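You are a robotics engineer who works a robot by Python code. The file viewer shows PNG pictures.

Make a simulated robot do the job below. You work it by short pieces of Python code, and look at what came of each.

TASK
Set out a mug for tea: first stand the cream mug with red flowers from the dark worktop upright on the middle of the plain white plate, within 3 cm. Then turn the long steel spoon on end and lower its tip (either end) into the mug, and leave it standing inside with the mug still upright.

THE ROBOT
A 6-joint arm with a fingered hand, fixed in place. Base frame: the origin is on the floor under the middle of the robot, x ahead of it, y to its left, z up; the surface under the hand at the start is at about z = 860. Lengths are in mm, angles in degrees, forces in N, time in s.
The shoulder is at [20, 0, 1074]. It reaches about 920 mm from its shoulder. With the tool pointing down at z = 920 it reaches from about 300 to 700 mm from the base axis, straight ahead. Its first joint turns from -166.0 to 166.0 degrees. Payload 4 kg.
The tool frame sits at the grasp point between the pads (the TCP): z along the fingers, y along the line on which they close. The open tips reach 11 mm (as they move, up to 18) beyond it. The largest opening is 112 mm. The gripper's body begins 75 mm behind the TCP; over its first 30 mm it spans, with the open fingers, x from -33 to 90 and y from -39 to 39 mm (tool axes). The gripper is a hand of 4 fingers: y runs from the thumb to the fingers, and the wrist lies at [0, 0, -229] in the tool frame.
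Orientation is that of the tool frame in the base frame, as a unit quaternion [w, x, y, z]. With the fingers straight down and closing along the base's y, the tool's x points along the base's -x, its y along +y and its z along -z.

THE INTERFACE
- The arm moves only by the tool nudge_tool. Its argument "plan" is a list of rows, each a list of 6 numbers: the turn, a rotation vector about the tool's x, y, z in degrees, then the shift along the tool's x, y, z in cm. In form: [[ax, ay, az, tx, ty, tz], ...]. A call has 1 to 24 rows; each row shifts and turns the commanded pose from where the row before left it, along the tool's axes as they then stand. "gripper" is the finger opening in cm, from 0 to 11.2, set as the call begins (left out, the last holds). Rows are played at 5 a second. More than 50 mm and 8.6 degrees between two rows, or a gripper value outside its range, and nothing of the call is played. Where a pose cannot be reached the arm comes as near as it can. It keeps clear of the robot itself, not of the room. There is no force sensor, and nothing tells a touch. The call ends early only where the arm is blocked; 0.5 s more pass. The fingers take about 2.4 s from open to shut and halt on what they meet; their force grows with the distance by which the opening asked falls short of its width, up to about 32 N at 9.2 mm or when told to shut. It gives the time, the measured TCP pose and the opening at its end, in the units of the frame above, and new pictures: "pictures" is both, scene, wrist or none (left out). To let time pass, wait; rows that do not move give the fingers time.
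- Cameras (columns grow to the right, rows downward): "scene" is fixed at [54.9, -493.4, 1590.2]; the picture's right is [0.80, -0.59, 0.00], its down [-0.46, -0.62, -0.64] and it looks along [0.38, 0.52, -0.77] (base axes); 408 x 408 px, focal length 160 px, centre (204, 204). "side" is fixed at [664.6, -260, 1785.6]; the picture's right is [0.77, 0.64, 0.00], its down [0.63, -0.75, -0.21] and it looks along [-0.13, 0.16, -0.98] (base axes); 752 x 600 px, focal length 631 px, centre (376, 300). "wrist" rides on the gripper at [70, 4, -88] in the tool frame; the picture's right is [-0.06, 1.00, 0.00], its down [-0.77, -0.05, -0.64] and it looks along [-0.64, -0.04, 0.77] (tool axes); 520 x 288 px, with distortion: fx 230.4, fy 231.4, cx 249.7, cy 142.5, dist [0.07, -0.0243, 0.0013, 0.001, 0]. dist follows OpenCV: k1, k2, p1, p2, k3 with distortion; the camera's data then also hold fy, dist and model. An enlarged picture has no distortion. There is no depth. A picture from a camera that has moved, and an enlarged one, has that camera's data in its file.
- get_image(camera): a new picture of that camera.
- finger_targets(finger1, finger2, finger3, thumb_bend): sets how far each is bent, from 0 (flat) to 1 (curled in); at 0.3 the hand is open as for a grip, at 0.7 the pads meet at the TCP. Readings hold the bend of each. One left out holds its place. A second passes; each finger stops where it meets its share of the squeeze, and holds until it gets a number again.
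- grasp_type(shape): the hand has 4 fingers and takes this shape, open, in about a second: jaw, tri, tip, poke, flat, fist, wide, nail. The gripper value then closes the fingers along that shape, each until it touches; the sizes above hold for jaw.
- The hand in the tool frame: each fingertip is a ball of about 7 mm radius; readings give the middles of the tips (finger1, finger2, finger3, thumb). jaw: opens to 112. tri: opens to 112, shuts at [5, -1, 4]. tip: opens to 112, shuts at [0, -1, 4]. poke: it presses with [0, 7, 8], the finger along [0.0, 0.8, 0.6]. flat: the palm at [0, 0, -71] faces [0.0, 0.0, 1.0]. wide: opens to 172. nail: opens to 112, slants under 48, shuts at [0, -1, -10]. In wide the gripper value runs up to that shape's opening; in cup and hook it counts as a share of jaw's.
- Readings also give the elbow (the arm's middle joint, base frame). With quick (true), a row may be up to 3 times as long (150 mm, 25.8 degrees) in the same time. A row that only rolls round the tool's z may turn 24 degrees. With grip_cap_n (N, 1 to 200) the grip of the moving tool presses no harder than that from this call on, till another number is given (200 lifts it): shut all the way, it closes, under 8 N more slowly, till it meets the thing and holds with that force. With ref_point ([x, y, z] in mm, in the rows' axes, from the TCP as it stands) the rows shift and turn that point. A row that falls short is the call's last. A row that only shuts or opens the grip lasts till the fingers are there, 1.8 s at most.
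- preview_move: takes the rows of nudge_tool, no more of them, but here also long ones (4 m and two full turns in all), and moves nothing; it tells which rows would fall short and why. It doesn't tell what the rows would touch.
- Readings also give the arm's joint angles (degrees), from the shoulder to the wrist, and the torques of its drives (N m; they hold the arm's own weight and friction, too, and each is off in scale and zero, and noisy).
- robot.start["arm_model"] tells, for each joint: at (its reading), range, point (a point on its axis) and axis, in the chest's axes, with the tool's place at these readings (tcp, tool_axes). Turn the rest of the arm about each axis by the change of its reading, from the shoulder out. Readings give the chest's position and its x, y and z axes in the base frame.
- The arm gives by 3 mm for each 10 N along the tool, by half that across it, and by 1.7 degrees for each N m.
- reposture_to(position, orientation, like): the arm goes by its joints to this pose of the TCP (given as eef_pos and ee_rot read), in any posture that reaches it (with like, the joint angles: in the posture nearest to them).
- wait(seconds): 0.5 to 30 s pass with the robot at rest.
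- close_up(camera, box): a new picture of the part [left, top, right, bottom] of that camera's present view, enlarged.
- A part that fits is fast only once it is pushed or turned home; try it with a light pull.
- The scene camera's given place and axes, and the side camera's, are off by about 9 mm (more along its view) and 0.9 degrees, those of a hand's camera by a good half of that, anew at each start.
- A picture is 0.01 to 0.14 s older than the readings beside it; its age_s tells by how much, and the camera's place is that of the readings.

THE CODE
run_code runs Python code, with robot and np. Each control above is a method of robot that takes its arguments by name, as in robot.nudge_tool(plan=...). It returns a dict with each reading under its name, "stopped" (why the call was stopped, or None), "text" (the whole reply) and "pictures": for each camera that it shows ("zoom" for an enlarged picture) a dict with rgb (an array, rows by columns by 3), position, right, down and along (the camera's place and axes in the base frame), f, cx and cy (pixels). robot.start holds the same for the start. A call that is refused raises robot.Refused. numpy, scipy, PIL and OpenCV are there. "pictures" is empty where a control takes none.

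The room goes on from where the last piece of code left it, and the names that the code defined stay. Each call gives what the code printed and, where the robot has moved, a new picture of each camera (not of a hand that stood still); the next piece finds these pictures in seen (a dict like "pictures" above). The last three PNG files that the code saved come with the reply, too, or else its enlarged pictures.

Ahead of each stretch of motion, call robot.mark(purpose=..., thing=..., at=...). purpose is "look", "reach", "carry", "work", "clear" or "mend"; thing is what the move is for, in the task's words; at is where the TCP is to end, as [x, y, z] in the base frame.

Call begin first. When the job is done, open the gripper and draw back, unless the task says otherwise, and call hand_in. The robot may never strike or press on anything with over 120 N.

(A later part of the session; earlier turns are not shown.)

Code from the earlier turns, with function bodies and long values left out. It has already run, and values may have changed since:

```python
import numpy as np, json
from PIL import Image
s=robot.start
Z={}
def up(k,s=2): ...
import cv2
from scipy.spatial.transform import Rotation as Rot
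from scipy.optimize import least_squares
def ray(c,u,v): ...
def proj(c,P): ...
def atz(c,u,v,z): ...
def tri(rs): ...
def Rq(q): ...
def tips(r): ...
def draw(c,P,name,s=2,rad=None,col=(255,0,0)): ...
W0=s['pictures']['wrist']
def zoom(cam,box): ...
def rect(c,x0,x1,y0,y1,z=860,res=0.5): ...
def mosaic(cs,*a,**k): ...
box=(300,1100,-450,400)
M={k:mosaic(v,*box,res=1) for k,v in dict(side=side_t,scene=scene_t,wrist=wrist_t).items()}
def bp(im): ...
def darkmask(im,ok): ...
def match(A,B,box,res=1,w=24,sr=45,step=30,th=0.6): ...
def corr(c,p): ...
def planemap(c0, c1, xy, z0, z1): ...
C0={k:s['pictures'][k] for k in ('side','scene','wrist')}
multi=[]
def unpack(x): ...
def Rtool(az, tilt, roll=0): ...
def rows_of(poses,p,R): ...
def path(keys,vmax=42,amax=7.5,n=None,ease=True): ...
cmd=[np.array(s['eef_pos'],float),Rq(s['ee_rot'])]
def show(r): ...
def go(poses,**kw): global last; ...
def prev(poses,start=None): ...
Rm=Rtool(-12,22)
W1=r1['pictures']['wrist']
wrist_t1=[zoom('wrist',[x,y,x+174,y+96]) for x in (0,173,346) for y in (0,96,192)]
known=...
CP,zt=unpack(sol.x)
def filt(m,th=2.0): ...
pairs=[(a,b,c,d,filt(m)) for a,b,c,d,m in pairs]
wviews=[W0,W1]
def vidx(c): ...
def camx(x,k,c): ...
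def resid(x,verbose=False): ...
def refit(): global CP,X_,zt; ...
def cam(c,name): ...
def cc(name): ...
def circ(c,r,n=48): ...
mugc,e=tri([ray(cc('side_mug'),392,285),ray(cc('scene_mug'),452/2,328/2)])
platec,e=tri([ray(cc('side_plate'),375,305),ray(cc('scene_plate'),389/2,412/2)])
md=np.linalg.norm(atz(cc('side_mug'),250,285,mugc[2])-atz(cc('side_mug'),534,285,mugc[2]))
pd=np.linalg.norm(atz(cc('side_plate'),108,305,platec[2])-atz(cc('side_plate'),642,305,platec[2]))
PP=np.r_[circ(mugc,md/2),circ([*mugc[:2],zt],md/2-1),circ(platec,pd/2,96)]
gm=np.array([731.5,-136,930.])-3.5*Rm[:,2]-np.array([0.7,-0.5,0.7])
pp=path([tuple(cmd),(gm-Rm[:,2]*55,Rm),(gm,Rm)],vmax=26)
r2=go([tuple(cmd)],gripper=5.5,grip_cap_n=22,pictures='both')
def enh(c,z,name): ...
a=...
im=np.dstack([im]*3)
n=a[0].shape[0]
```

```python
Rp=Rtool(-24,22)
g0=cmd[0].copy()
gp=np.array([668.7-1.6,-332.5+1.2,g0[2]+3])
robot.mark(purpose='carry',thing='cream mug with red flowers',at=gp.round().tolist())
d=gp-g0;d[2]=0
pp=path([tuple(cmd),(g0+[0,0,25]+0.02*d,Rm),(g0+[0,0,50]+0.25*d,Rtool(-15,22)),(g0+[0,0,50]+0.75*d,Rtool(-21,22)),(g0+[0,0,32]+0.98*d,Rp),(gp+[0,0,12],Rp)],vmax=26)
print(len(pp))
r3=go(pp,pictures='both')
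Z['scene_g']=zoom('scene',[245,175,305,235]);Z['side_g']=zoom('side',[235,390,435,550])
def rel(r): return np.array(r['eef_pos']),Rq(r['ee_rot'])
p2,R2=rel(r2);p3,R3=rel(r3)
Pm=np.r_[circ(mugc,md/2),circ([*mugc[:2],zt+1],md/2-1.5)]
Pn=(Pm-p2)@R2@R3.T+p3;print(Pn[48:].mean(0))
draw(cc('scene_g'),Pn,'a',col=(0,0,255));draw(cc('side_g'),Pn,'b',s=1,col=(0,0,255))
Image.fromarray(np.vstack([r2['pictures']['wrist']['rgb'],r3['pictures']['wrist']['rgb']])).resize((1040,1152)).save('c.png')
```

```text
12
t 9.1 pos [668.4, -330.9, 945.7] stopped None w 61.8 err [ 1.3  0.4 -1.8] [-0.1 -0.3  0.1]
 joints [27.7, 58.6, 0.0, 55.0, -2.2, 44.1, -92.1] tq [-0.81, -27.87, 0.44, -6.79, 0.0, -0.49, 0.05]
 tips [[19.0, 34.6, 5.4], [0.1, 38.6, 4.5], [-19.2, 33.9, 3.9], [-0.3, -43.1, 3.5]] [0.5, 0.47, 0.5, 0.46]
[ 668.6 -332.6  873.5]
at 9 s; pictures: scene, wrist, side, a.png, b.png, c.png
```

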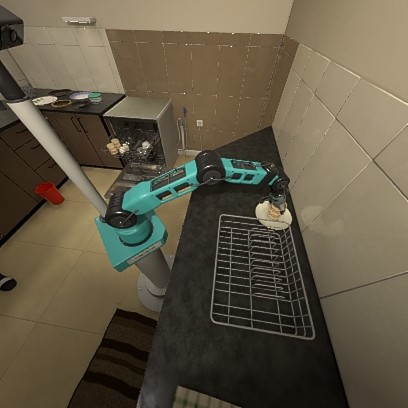

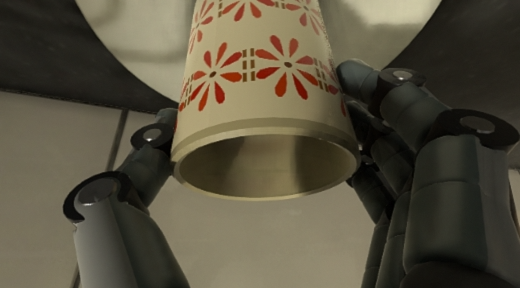

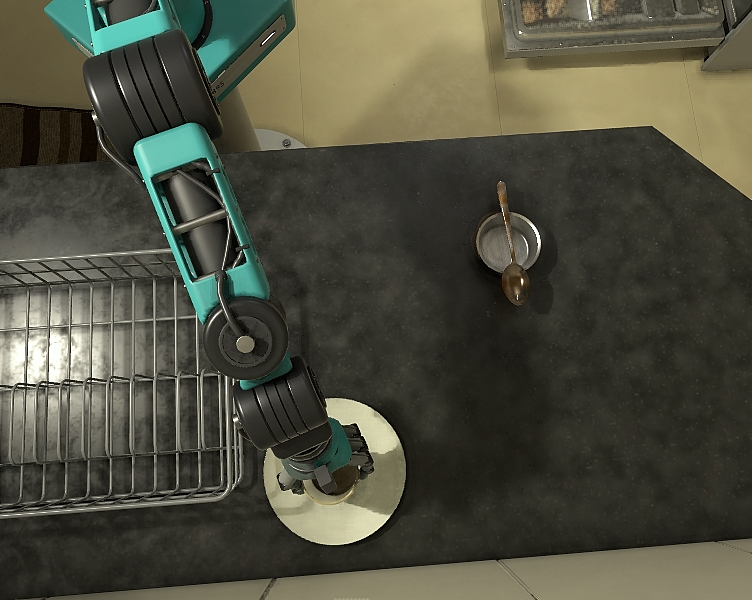

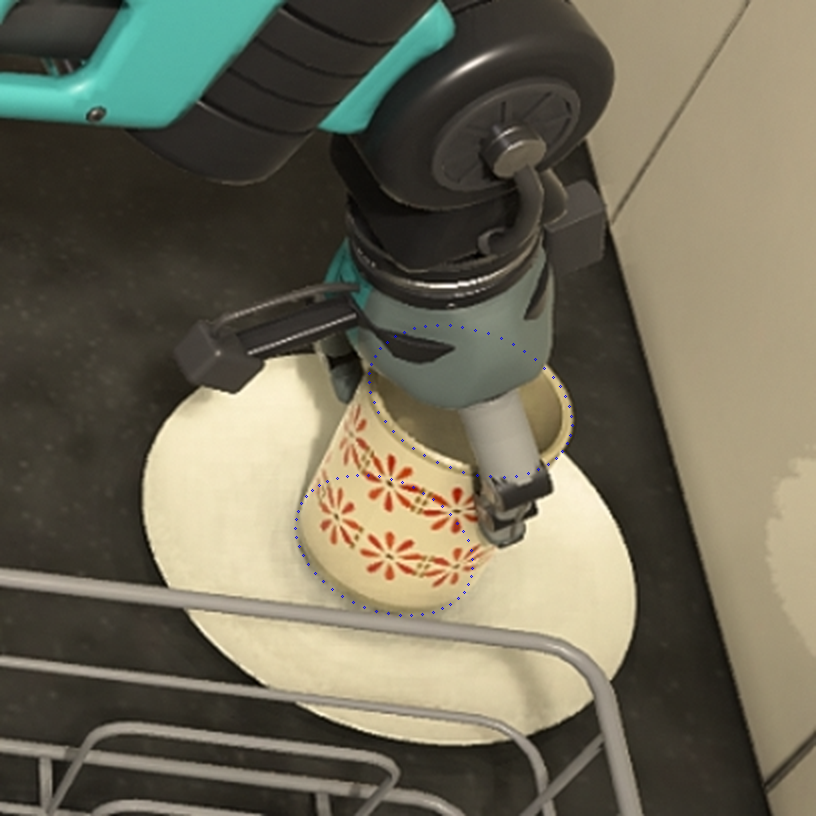

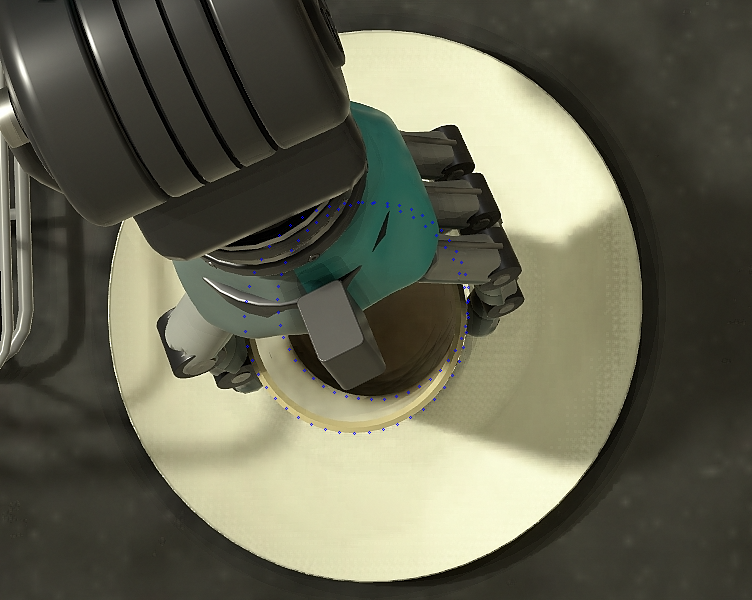

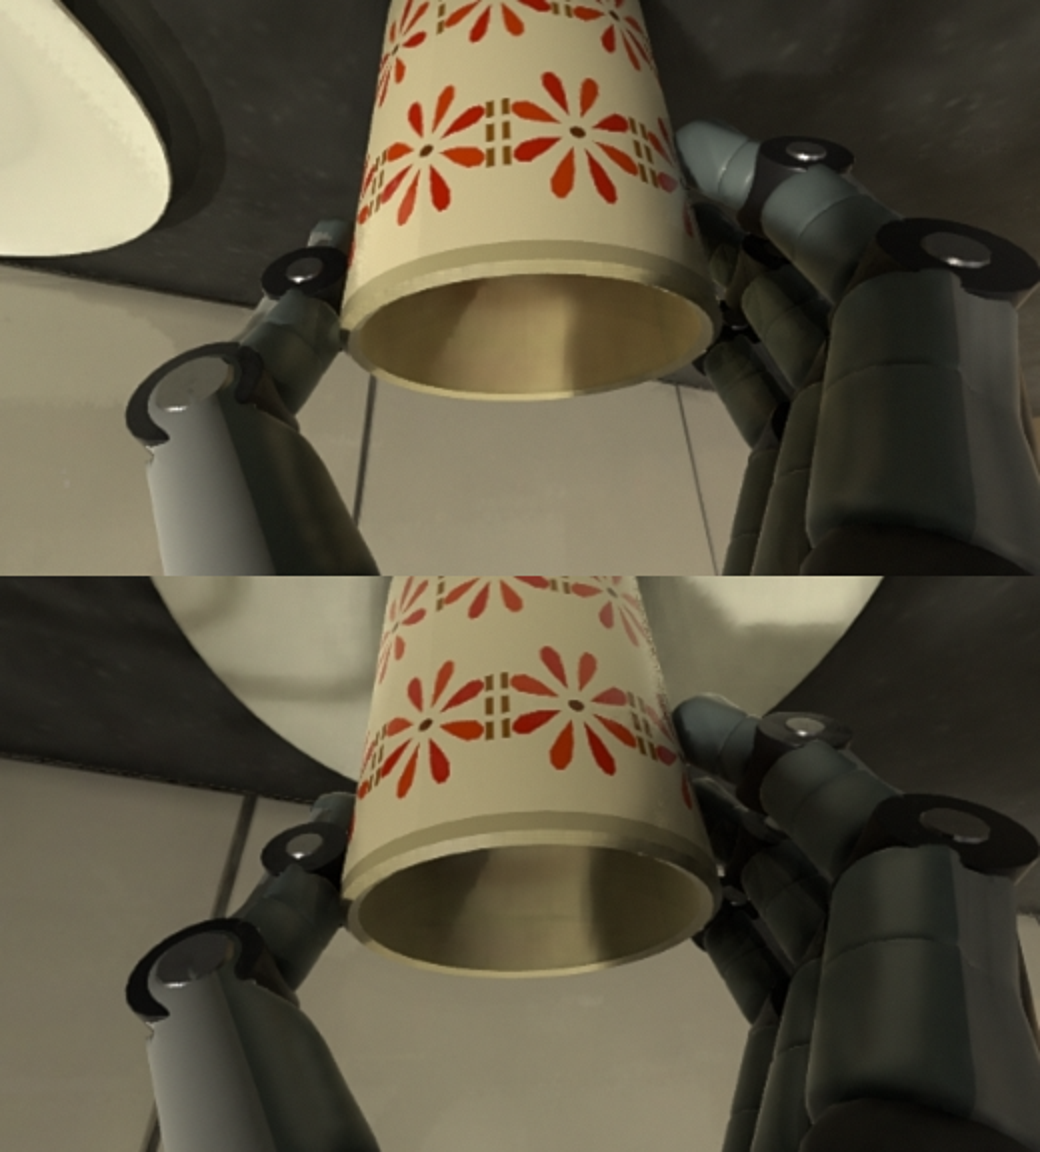

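```python
robot.mark(purpose='carry',thing='cream mug with red flowers',at=gp.round().tolist())
r4=go([(gp+[0,0,7],Rp),(gp+[0,0,3],Rp),(gp,Rp)])
print(r4['eef_pos'][2]-r2['eef_pos'][2])
```

```text
t 10.1 pos [669.1, -330.5, 935.3] stopped None w 61.7 err [ 2.   0.8 -0.2] [-0.1 -0.4  0.3]
 joints [27.7, 59.0, 0.0, 55.8, -2.2, 42.8, -92.2] tq [-0.66, -23.64, 0.53, -4.04, -0.09, 0.16, 0.04]
 tips [[18.4, 35.3, 3.2], [0.8, 39.1, 4.6], [-19.2, 33.9, 3.9], [-0.3, -43.1, 3.5]] [0.5, 0.47, 0.5, 0.46]
1.5
at 10 s; pictures: scene, wrist, side
```

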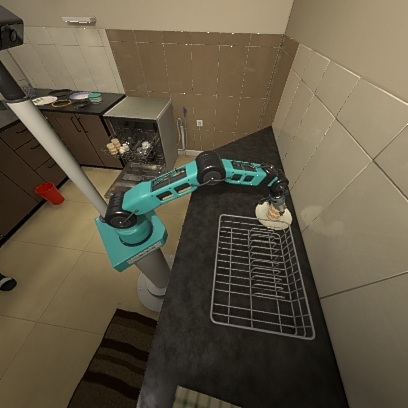

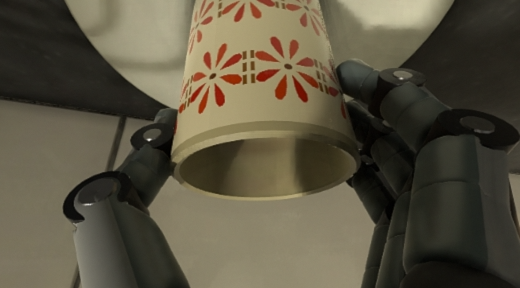

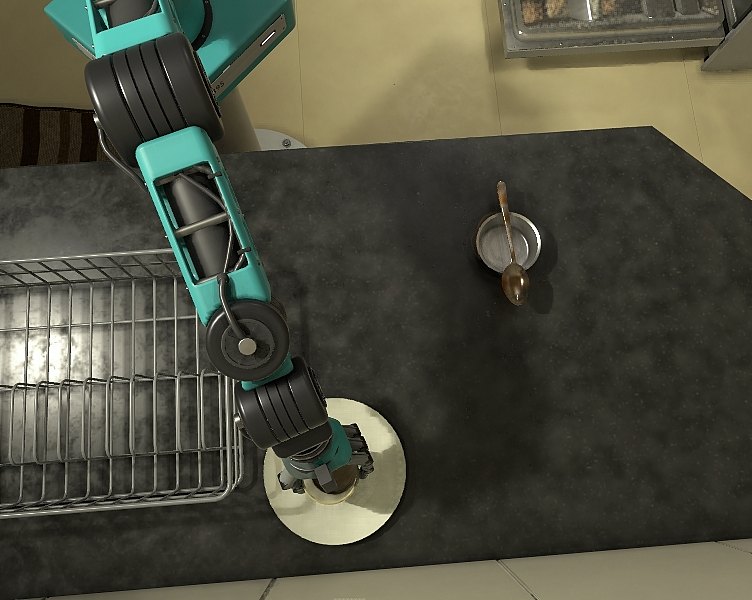

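```python
Z['side_spoon2']=zoom('side',[445,170,570,270])
he,_=tri([ray(cc('side_spoon'),319,66),ray(cc('scene_spoon'),149/2,374/2),ray(cc('wrist_spoon'),773/2,97/2)])
tp,_=tri([ray(cc('side_spoon'),390,558),ray(cc('scene_spoon'),618/2,396/2),ray(cc('wrist_spoon'),315/2,540/2)])
print(he,tp,np.linalg.norm(tp-he))
# bowl rim circle fit from hand-picked outer-edge points
rimobs=[('side_spoon',[(221,305),(480,318),(250,227),(448,232),(262,403),(455,385),(300,194),(390,194)],1),
('scene_spoon',[(264,393),(380,323),(375,476),(300,340),(440,337),(300,452),(450,460)],2),
('wrist_spoon',[(350,300),(694,315),(510,177),(540,448),(400,212),(390,396),(650,405),(600,190)],2)]
def f(x):
    r=[]
    for k,P,sc in rimobs:
        for u,v in P: r.append(np.linalg.norm(atz(cc(k),u/sc,v/sc,x[2])[:2]-x[:2])-x[3])
    return r
b=least_squares(f,[648,72,898,47]);bowl=b.x;print(bowl,np.round(b.fun,1))
# handle centre line: side picks, intersect with the wrist centre line
sidec=[(322,85),(327,130),(338,190),(348,250),(359,310),(368,365)]
wl=np.array([(773,97),(755,112),(715,152),(650,210),(590,275),(530,338),(470,402),(447,422)])/2
sl=np.array([(149,374),(170,376),(210,379),(270,379),(340,375),(400,372),(440,372),(467,376)])/2
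def dline(p,L):
    best=1e9
    for a,b in zip(L[:-1],L[1:]):
        t=np.clip((p-a)@(b-a)/((b-a)@(b-a)),0,1);best=min(best,np.linalg.norm(p-a-t*(b-a)))
    return best
for uv in sidec:
    zs=np.arange(890,925,.2);Ps=np.array([atz(cc('side_spoon'),*uv,z) for z in zs])
    zw=zs[np.argmin([dline(p,wl) for p in proj(cc('wrist_spoon'),Ps)])];zc=zs[np.argmin([dline(p,sl) for p in proj(cc('scene_spoon'),Ps)])]
    P=atz(cc('side_spoon'),*uv,(zw+zc)/2);print(P,round(zw,1),round(zc,1),'from end',np.linalg.norm((P-he)[:2]).round(1),'from bowl',np.linalg.norm(P[:2]-bowl[:2]).round(1))
u=tp-he;u[2]=0;u/=np.linalg.norm(u);print('az',np.degrees(np.arctan2(u[1],u[0])))
up('side_spoon2',2)
```

```text
[582.4 138.7 899.3] [716.6   5.4 912.7] 189.64748750954723
[649.2  72.5 899.1  47.2] [-0.6  0.1 -0.2  0.4  0.8 -0.9 -0.3  0.  -0.7  0.6  0.9 -0.5  1.4  0.7
 -1.  -0.3 -0.4 -0.2  0.   0.3 -0.4 -0.5  0.7]
[587.9 134.1 898. ] 896.8 899.2 from end 7.2 from bowl 86.9
[600.4 120.4 900.7] 901.2 900.2 from end 25.7 from bowl 68.4
[617.8 105.3 899.7] 896.6 902.8 from end 48.6 from bowl 45.5
[635.   87.1 906.1] 904.2 908.0 from end 73.7 from bowl 20.4
[652.   70.5 910.1] 907.6 912.6 from end 97.5 from bowl 3.4
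[667.1  55.2 913.8] 912.6 915.0 from end 118.9 from bowl 24.8
az -44.81183936366355
at 10 s; pictures: side_spoon2.png
```

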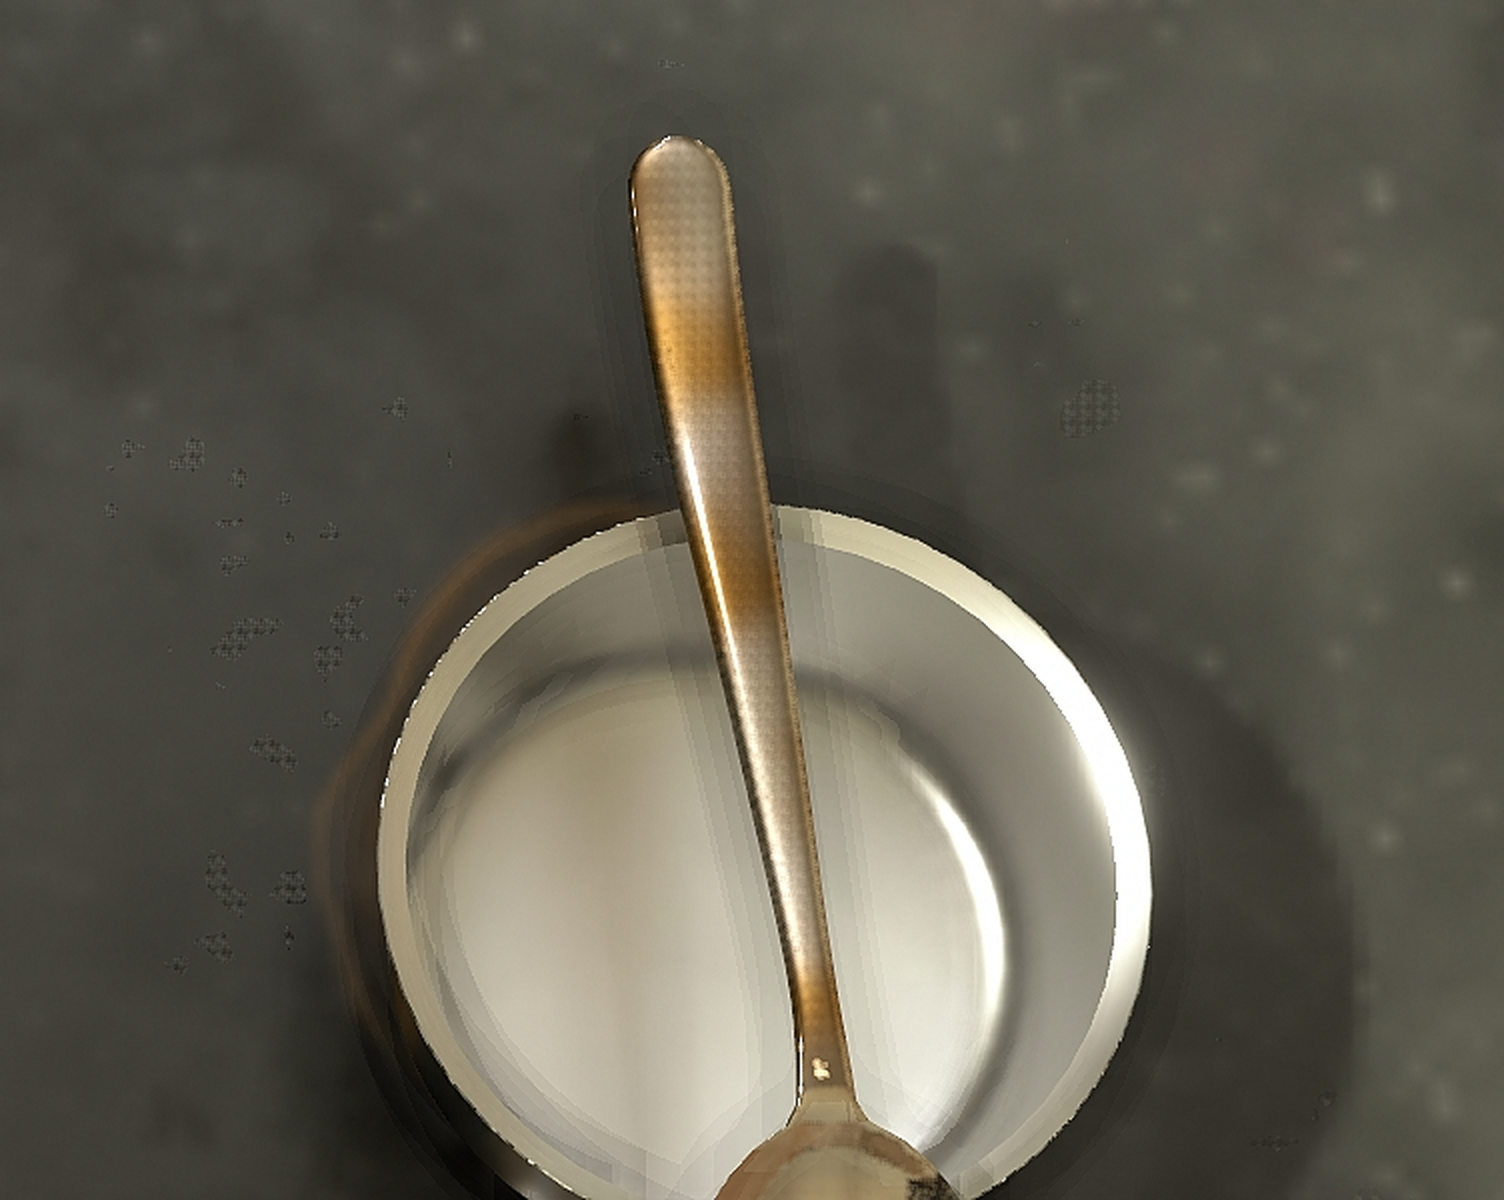

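```python
Rs=Rtool(-44.8,0)
gs=np.array([*(bowl[:2]-72.5*u[:2]),904.0]);print(gs)
back=cmd[0]-Rp[:,2]*80
p_a=path([tuple(cmd),(back,Rp)],vmax=30,ease=False)
keys=[(back,Rp),(np.array([622,-220,1035.]),Rtool(-28,17)),(np.array([600,40,1015.]),Rtool(-41,4)),(gs+[0,0,65],Rs),(gs+[0,0,40],Rs)]
p_b=path(keys,vmax=44)
print(len(p_a),len(p_b))
t=robot.preview_move(plan=rows_of(p_a+p_b,*cmd))['text'];print(t)
assert 'every row is in reach' in t
robot.mark(purpose='clear',thing='cream mug with red flowers',at=back.round().tolist())
go([tuple(cmd)],gripper=9.6)
go([(cmd[0]-Rp[:,2]*10,Rp),(cmd[0]-Rp[:,2]*32,Rp),(cmd[0]-Rp[:,2]*60,Rp),(back,Rp)])
robot.mark(purpose='reach',thing='long steel spoon',at=gs.round().tolist())
r5=go(p_b,gripper=3.6,pictures='both')
W5=r5['pictures']['wrist']
wrist_t5=[zoom('wrist',[x,y,x+174,y+96]) for x in (0,173,346) for y in (0,96,192)]
Z['wrist_s5']=zoom('wrist',[150,0,390,134]);Z['scene_s5']=zoom('scene',[195,140,245,190]);Z['side_s5']=zoom('side',[445,150,595,270])
Z['side_mug5']=zoom('side',[235,390,435,550]);Z['scene_mug5']=zoom('scene',[245,175,305,235])
up('wrist_s5');up('scene_s5');up('side_s5',1)
```

```text
[597.8 123.6 904. ]
3 14
every row is in reach
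fingertips at the last pose, as now bent (base frame): [[611.0, 162.0, 940.0], [627.0, 152.0, 940.0], [637.0, 135.0, 940.0], [569.0, 93.0, 941.0]]
t 11.8 pos [669.3, -330.0, 936.2] stopped None w 96.7 err [2.2 1.3 0.7] [-0.  -0.3  0.3]
 joints [27.7, 59.3, 0.0, 55.8, -2.1, 42.7, -92.2] tq [-0.16, -26.12, 0.8, -5.66, -0.12, -0.27, 0.05]
 tips [[19.3, 54.3, 4.8], [0.0, 54.8, 4.9], [-19.2, 54.5, 5.3], [-0.6, -56.2, 2.9]] [0.36, 0.36, 0.35, 0.36]
t 13.0 pos [641.4, -318.5, 1009.0] stopped None w 96.6 err [ 1.7  0.6 -0.7] [-0.  -0.3  0.3]
 joints [28.0, 49.1, 0.0, 63.1, -2.4, 45.6, -92.2] tq [-0.21, -24.2, 0.44, -6.32, -0.06, -0.21, 0.06]
 tips [[19.3, 54.3, 4.8], [0.0, 54.8, 4.9], [-19.2, 54.5, 5.3], [-0.6, -56.2, 2.9]] [0.36, 0.36, 0.35, 0.36]
t 16.2 pos [599.7, 123.3, 941.2] stopped None w 35.7 err [ 1.9 -0.3 -2.8] [ 0.1 -0.3  0. ]
 joints [-12.1, 48.9, 0.0, 73.6, 0.1, 57.2, -33.2] tq [0.1, -22.76, 0.58, -5.35, -0.2, -0.01, 0.06]
 tips [[18.7, 23.5, 4.0], [-0.1, 24.7, 4.4], [-19.3, 25.6, 3.9], [-0.6, -28.0, 2.4]] [0.57, 0.57, 0.57, 0.57]
at 16 s; pictures: scene, wrist, side, wrist_s5.png, scene_s5.png, side_s5.png
```

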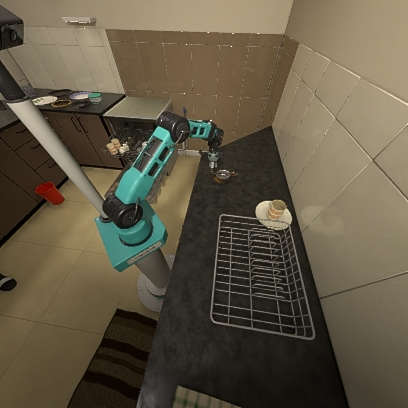

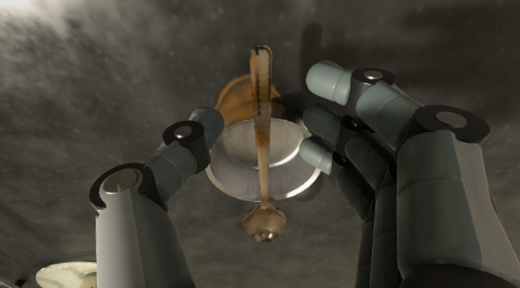

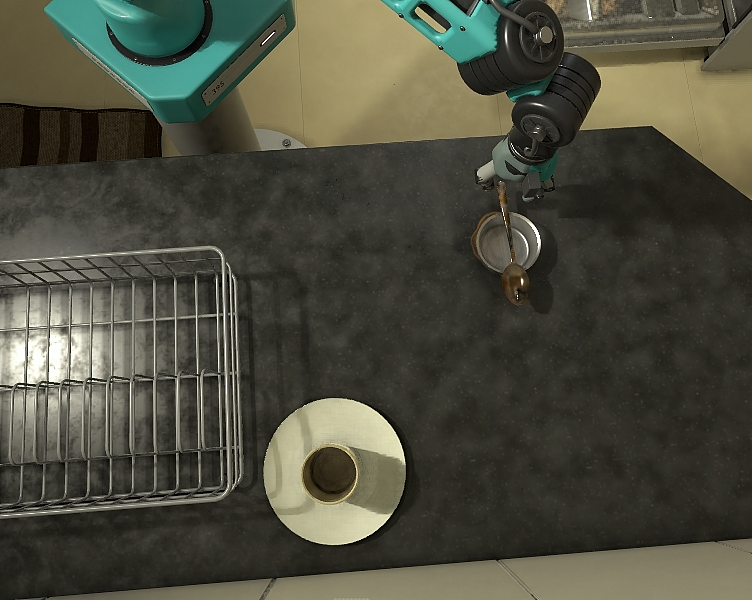

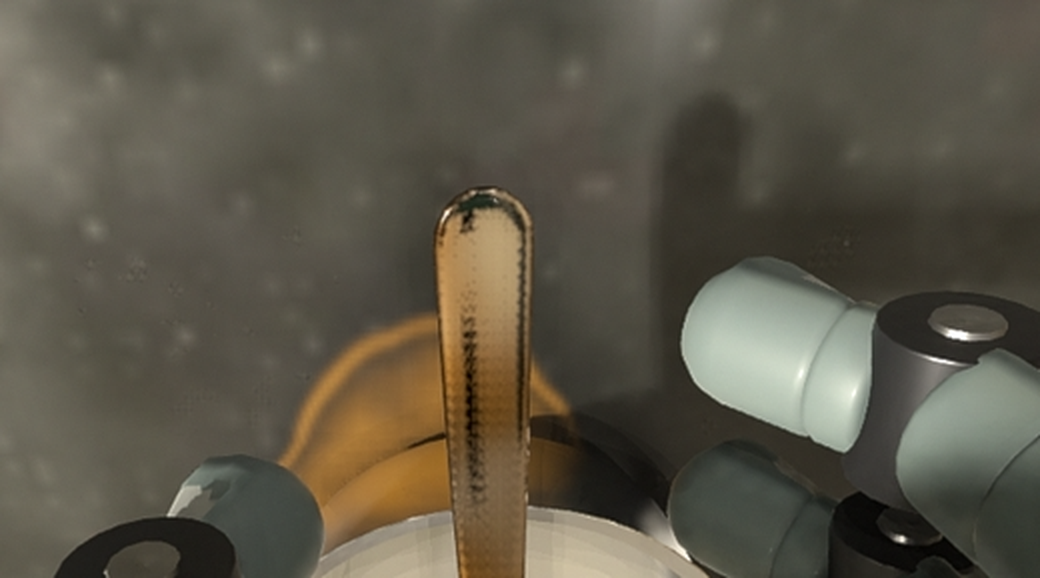

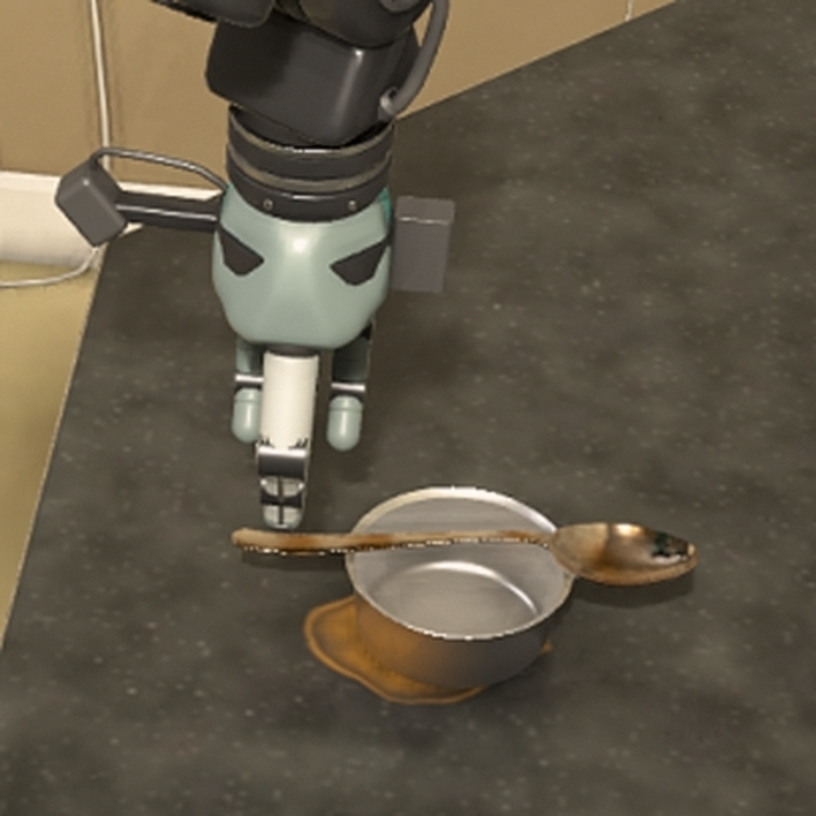

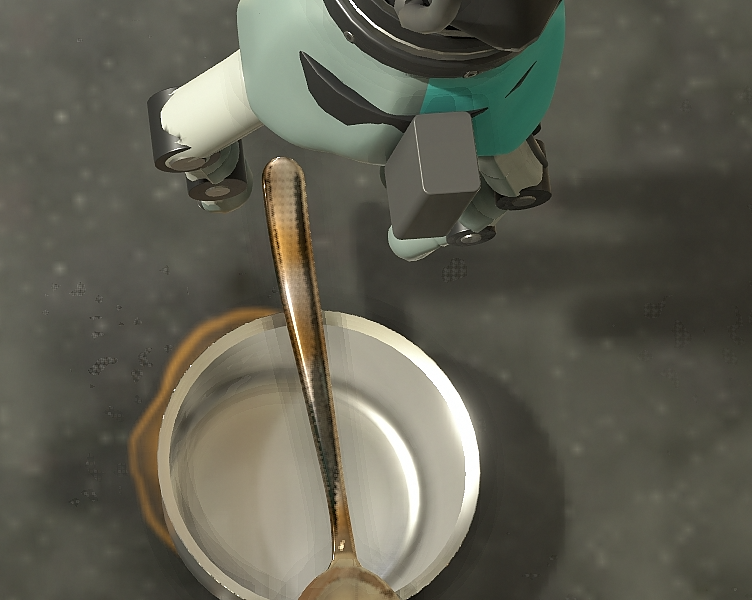

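```python
T5=tips(r5);wviews.append(W5)
M['wrist5']=mosaic(wrist_t5,*box,res=1)
m_sw5=filt(match(M['side'],M['wrist5'],box,w=18,step=15,th=0.6,sr=25));print(len(m_sw5))
pairs.append(('side',C0['side'],'wrist',W5,m_sw5))
known+= [('wrist',Z['wrist_s5'],T5[0],(375,166),1),('wrist',Z['wrist_s5'],T5[1],(365.5,252.5),1),('wrist',Z['wrist_s5'],T5[3],(128,264),1.5),
('scene',Z['scene_s5'],T5[3],(141.5,254.5),1),('scene',Z['scene_s5'],T5[0],(124,213.5),1),('scene',Z['scene_s5'],T5[2],(171.5,217),1),
('side',Z['side_s5'],T5[2],(411,238),1),('side',Z['side_s5'],T5[3],(225,188),1.5)]
refit()
p5,R5=rel(r5)
he,e=tri([ray(cc('side_s5'),281,158),ray(cc('scene_s5'),232/2,538/2),ray(cc('wrist_s5'),484/2,189/2),ray(cc('wrist_spoon'),773/2,97/2)]);print('end',he,e,(he-p5)@R5)
rimobs=rimobs[:3]+[('wrist_s5',[(340,561),(400,525),(450,511),(540,506),(600,519),(680,561)],2),('scene_s5',[(346,558),(455,487),(450,638),(400,497),(510,500),(385,617),(530,622)],2)]
b=least_squares(f,[648,72,898,47]);bowl=b.x;print('bowl',bowl,(bowl[:3]-p5)@R5,np.round(b.fun,1))
for uv in [(484,245),(485,350),(488,450),(491,560)]:
    for z in (899,901): print(uv,z,(atz(cc('wrist_s5'),uv[0]/2,uv[1]/2,z)-p5)@R5,end=' ')
    print()
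for uv in [(283,181),(291,235),(304,312),(318,390)]:
    for z in (899,901): print(uv,z,(atz(cc('side_s5'),*uv,z)-p5)@R5,end=' ')
    print()
# scene view: height of the handle's near edge, taken on the plane y_tool=-6+y0
for uv in [(245,548),(283,551),(320,552),(360,549),(420,545),(480,541),(540,542)]:
    o,d=ray(cc('scene_s5'),uv[0]/2,uv[1]/2);ol=(o-p5)@R5;dl=d@R5
    for yy in (-7,-5): P=ol+dl*(yy-ol[1])/dl[1];print(uv,P,(p5+R5@P)[2].round(1),end=' ')
    print()
draw(cc('wrist_s5'),T5,'a',rad=7);draw(cc('scene_s5'),T5,'b',rad=7);draw(cc('side_s5'),T5,'c',s=1,rad=7)
```

```text
165
side wrist med err [0.13, 0.14]
side scene med err [0.15, 0.13]
side wrist med err [0.17, 0.22]
side wrist med err [0.22, 0.19]
side [ 1.7 -0.7 -0.9];scene [-0.2  0.4  0.3];scene [1.1 0.  1. ];scene [ 1.  -0.6  0.1];scene [ 1.5 -0.4  0.9];wrist [1.5 0.4 1. ];wrist [ 1.7 -0.   1.2];wrist [ 2.2 -0.   2.1];wrist [ 0.7 -0.3  0.8];side [ 0.3 -0.6 -0.1];side [0.4 1.4 0.4];scene [-0.6 -0.2 -0.8];scene [-0.3 -0.1 -0.5];wrist [-0.7  0.4 -0.4];wrist [-0.3 -0.5 -0. ];wrist [ 0.3  1.5 -0.9];scene [-0.4  0.7  0.3];scene [-0.6  0.6  0.2];scene [-0.4 -0.1 -0.4];side [-1.3 -1.1 -0.5];side [0.9 0.4 0.1];multi [583.4 138.5 899.7] [0.2, 0.2, 0.1]
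multi [673.7  49.3 913.4] [0.9, 1.9, 1.2]
{'side': [3.42, 5.18, 9.06, -0.29, 0.49, -0.85], 'scene': [-3.25, 8.57, -18.54, -0.72, 0.92, 0.03], 'wrist': [-8.0, 3.71, 6.99, -0.3, 0.3, -0.5]} 860.9987354866167 [-0.16, -0.22, 0.35, -0.04, 0.07, 0.07, 0.27, 0.25, -0.67, 0.11, -0.04, -0.06, -0.24, 0.04, 0.32, -0.08, -0.0, -0.05]
end [583.9 138.5 899.2] [0.2, 0.1, 0.3, 0.2] [22.  -0.5 41.9]
bowl [650.   72.  899.5  46.9] [-71.7  -1.2  41.9] [-0.4  0.4  0.   0.8  0.9 -0.7  0.   0.4 -0.4  0.9  1.1 -0.2  1.6  1.
 -0.9 -0.1 -0.   0.1  0.2  0.5 -0.3 -0.2  1.  -2.4 -0.6 -0.1  0.5  0.1
 -0.7 -0.5  0.2  0.8 -1.2 -1.1  0.8 -1.8]
(484, 245) 899 [14.8 -0.6 42.2] (484, 245) 901 [15.6 -0.7 40.2] 
(485, 350) 899 [ 0.6 -0.8 42.2] (485, 350) 901 [ 1.5 -0.9 40.2] 
(488, 450) 899 [-15.1  -0.7  42.2] (488, 450) 901 [-13.9  -0.8  40.2] 
(491, 560) 899 [-35.3  -0.7  42.3] (491, 560) 901 [-33.7  -0.7  40.3] 
(283, 181) 899 [15.1 -0.6 42.2] (283, 181) 901 [14.3 -1.1 40.2] 
(291, 235) 899 [-1.8 -0.3 42.2] (291, 235) 901 [-2.5 -0.8 40.2] 
(304, 312) 899 [-25.7   0.6  42.3] (304, 312) 901 [-26.4   0.1  40.3] 
(318, 390) 899 [-49.7   1.8  42.3] (318, 390) 901 [-50.4   1.3  40.3] 
(245, 548) [16.  -7.  41.2] 900.0 (245, 548) [16.1 -5.  42.9] 898.3 
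(283, 551) [ 0.3 -7.  40.8] 900.3 (283, 551) [ 0.4 -5.  42.5] 898.6 
(320, 552) [-14.9  -7.   39.5] 901.7 (320, 552) [-14.8  -5.   41.2] 900.0 
(360, 549) [-31.  -7.  36.] 905.3 (360, 549) [-31.   -5.   37.6] 903.6 
(420, 545) [-55.   -7.   30.9] 910.3 (420, 545) [-55.1  -5.   32.6] 908.7 
(480, 541) [-78.8  -7.   26. ] 915.4 (480, 541) [-78.9  -5.   27.6] 913.7 
(540, 542) [-102.7   -7.    23.6] 917.8 (540, 542) [-102.8   -5.    25.2] 916.2
at 16 s; pictures: a.png, b.png, c.png
```

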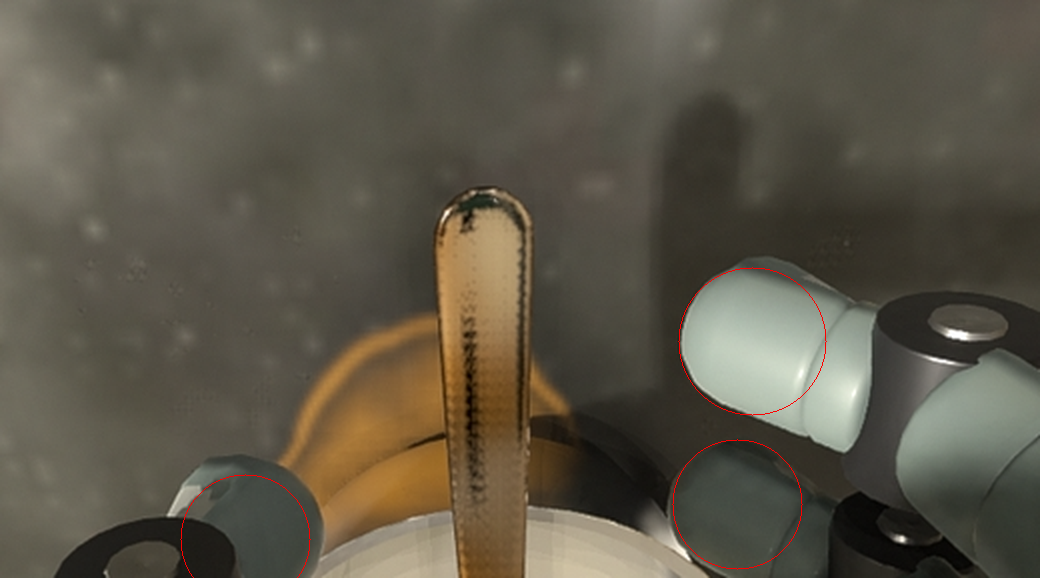

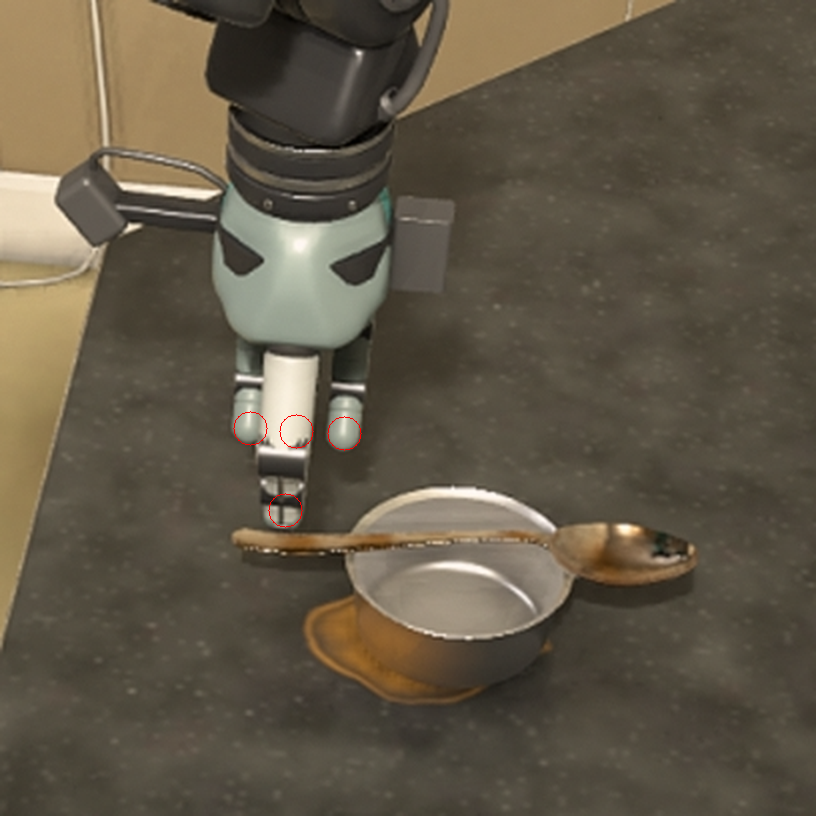

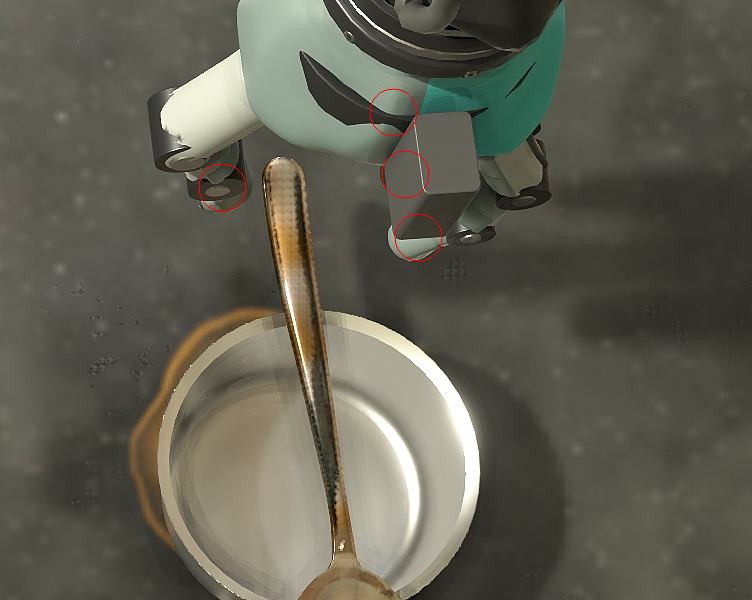

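```python
want=p5+R5@np.array([0.7,-0.2,39.0]);print(want)
Rs2=Rtool(-44.8,2.5)
off=p5-cmd[0];print(off)
tgt=want-np.array([off[0],off[1],-1.5])
robot.mark(purpose='reach',thing='long steel spoon',at=want.round().tolist())
r6=go(path([tuple(cmd),(tgt,Rs2)],n=5),pictures='both')
print('miss',np.array(r6['eef_pos'])-want)
Z['wrist_s6']=zoom('wrist',[150,40,390,174]);Z['scene_s6']=zoom('scene',[200,150,245,195]);Z['side_s6']=zoom('side',[445,150,595,270])
T6=tips(r6);p6,R6=rel(r6)
print(T6,(he-p6)@R6,(bowl[:3]-p6)@R6)
draw(cc('wrist_s6'),T6,'a',rad=7);draw(cc('scene_s6'),T6,'b',rad=7);draw(cc('side_s6'),T6,'c',s=1,rad=7)
```

```text
[599.3 123.7 902.2]
[ 1.9 -0.3 -2.8]
t 17.5 pos [600.7, 123.7, 902.4] stopped None w 35.7 err [ 3.4 -0.3 -1.3] [ 0.1 -0.  -0.1]
 joints [-13.2, 51.3, 0.0, 76.7, 3.1, 50.7, -34.4] tq [-0.03, -24.03, 0.25, -4.73, -0.06, -0.09, 0.03]
 tips [[18.7, 23.5, 4.0], [-0.1, 24.7, 4.4], [-19.3, 25.6, 3.9], [-0.6, -28.0, 2.4]] [0.57, 0.57, 0.57, 0.57]
miss [ 1.4 -0.   0.2]
[[604.2 153.4 897.7]
 [618.4 141.  898.1]
 [632.6 128.1 899.4]
 [581.4 103.4 900. ]] [22.5 -1.4  2.2] [-71.2  -1.8   5.9]
at 18 s; pictures: scene, wrist, side, a.png, b.png, c.png
```

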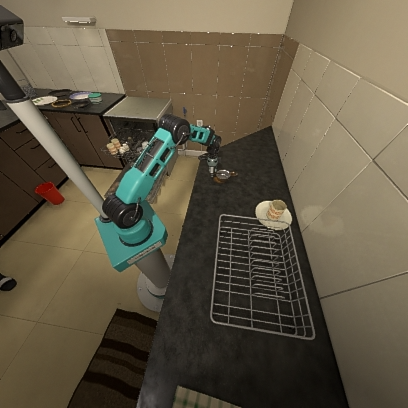

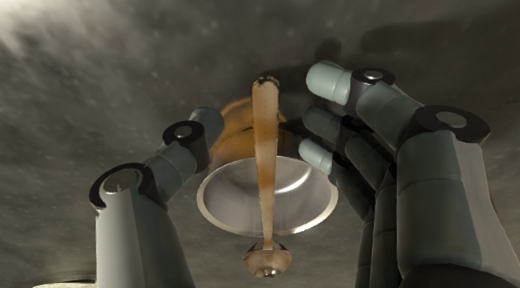

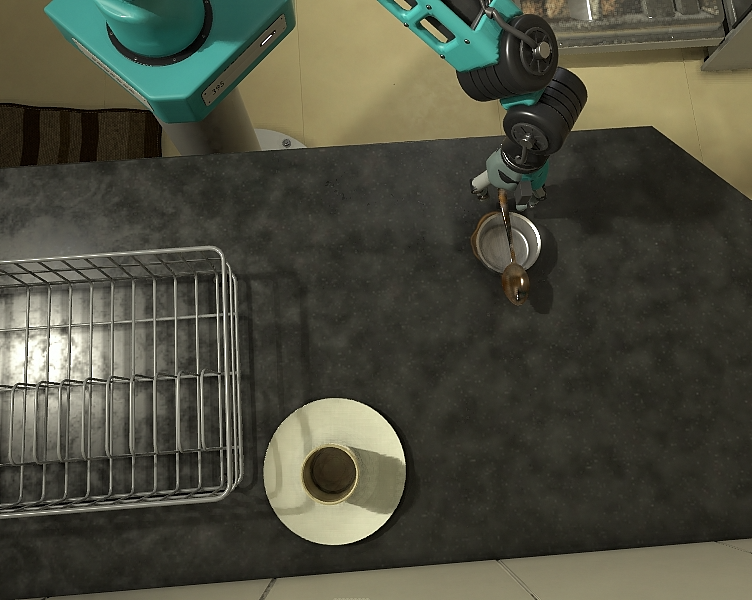

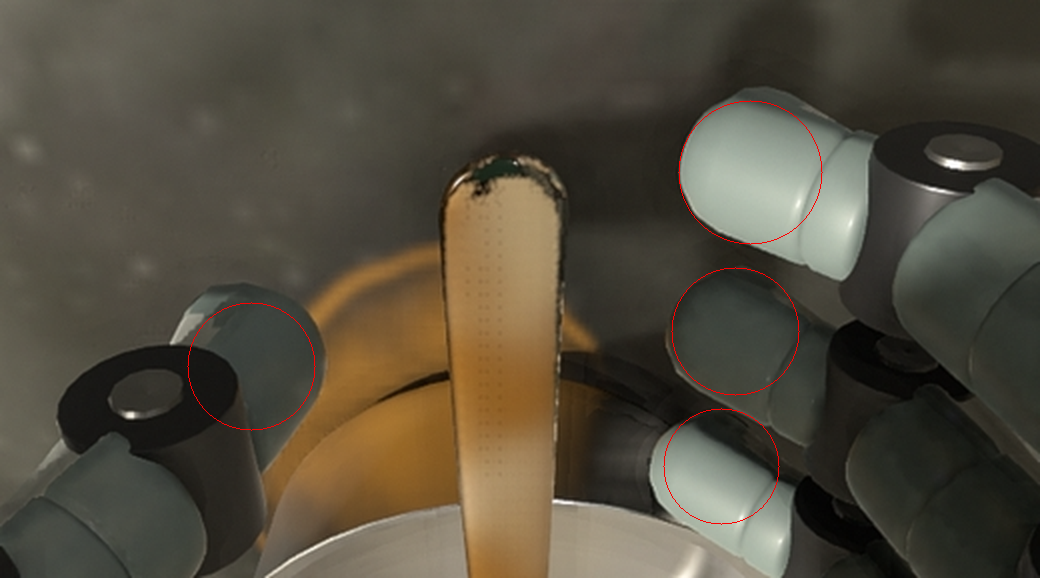

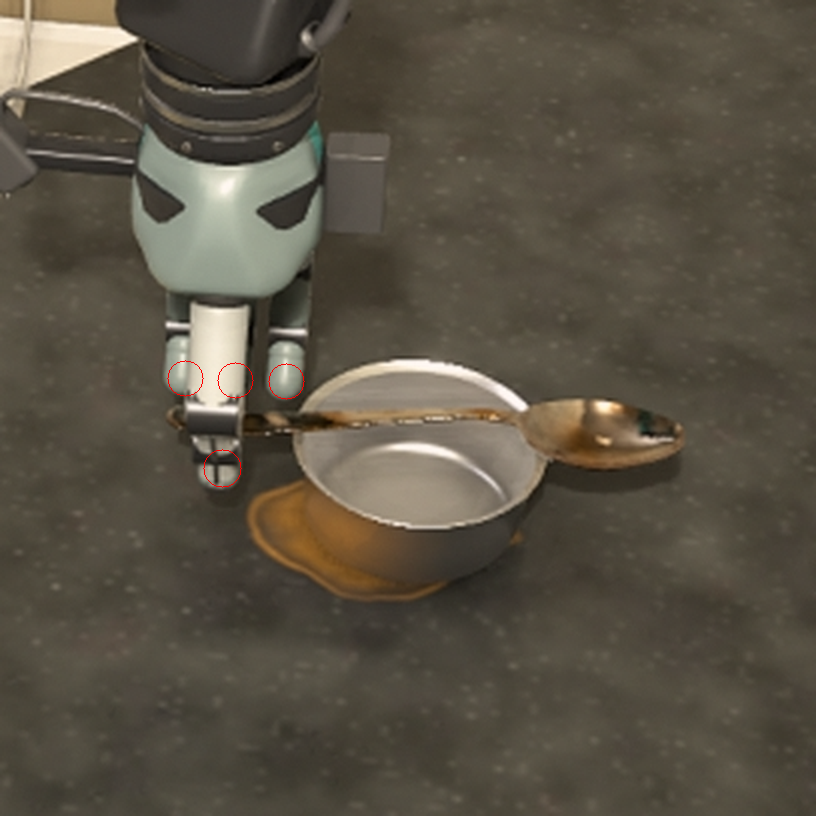

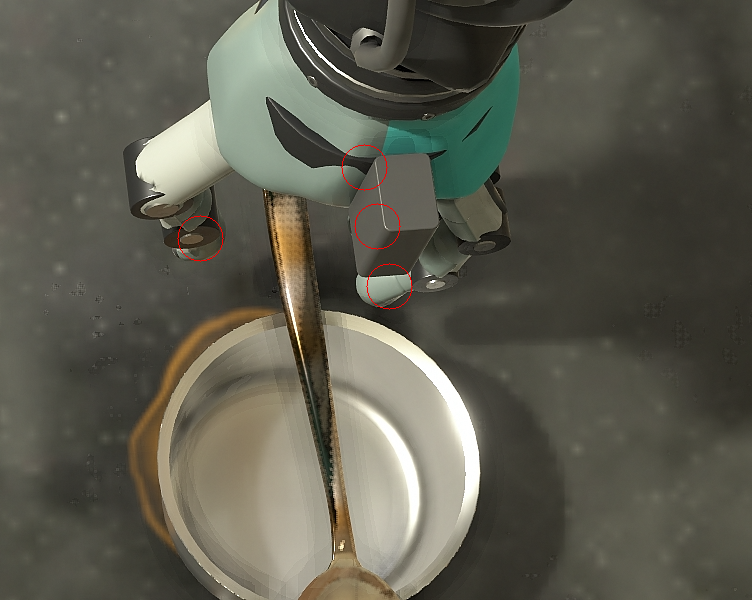

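```python
P,e=tri([ray(cc('wrist_s6'),506/2,157/2),ray(cc('scene_s6'),167/2,416/2)]);print((P-p6)@R6,e)
P,e=tri([ray(cc('wrist_s6'),506/2,157/2),ray(cc('side_s5'),281,158)]);print((P-p6)@R6,e)
def tl(c,u,v,zt_,p,R):
    o,d=ray(c,u,v);ol=(o-p)@R;dl=d@R;return ol+dl*(zt_-ol[2])/dl[2]
for zz in (0,2,4,6):
    a=tl(cc('wrist_s6'),440/2,215/2,zz,p6,R6);b_=tl(cc('wrist_s6'),568/2,205/2,zz,p6,R6)
    a5=tl(cc('wrist_s5'),435/2,240/2,zz+39.2,p5,R5);b5=tl(cc('wrist_s5'),534/2,232/2,zz+39.2,p5,R5)
    print(zz,a,b_,round(np.linalg.norm(a-b_),2),round(np.linalg.norm(a5-b5),2))
print(np.linalg.norm(atz(cc('side_s5'),263,185,899)-atz(cc('side_s5'),305,180,899)))
# arm model for planning
am=s['arm_model'];ch=np.array(s['chest position'])
def fk(q,allpts=False):
    R=np.eye(3);t=np.zeros(3);out=[]
    for i in range(7):
        a=np.array(am['axis'][i]);p=np.array(am['point'][i]);out.append(R@p+t+ch)
        if np.linalg.norm(a)<.5: continue
        Ri=Rot.from_rotvec(a/np.linalg.norm(a)*np.radians(q[i]-am['at'][i])).as_matrix()
        t=t+R@(p-Ri@p);R=R@Ri
    res=(R@np.array(am['tcp'])+t+ch,R@np.array(am['tool_axes']).T)
    return (res,out) if allpts else res
print(fk(r6['joint angles'])[0],p6,fk(r4['joint angles'])[0],r4['eef_pos'])
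def ik(p,R,q0):
    idx=[0,1,3,4,5,6]
    def f(x):
        q=np.zeros(7);q[idx]=x;pp,RR=fk(q);return np.r_[pp-p,200*Rot.from_matrix(RR@R.T).as_rotvec()]
    so=least_squares(f,np.array(q0)[idx]);q=np.zeros(7);q[idx]=so.x;return q,np.linalg.norm(so.fun)
mc,e=tri([ray(cc('side_mug5'),356,318),ray(cc('scene_mug5'),455/2,412/2)]);print(mc,e)
up('side_mug5',1);up('scene_mug5')
```

```text
[22.4 -0.2  2.8] [0.4, 0.4]
[22.5 -0.6  2.1] [0.6, 0.6]
0 [17.7 -6.4  0. ] [18.1  5.7  0. ] 12.11 12.15
2 [16.7 -6.5  2. ] [17.1  5.9  2. ] 12.39 12.35
4 [15.6 -6.5  4. ] [16.1  6.1  4. ] 12.67 12.54
6 [14.6 -6.6  6. ] [15.1  6.4  6. ] 12.94 12.74
12.588745390627361
[598.8 122.8 901.6] [600.7 123.7 902.4] [ 669.1 -331.   936.6] [669.1, -330.5, 935.3]
[ 667.9 -332.4  959.3] [1.6, 1.6]
at 18 s; pictures: side_mug5.png, scene_mug5.png
```

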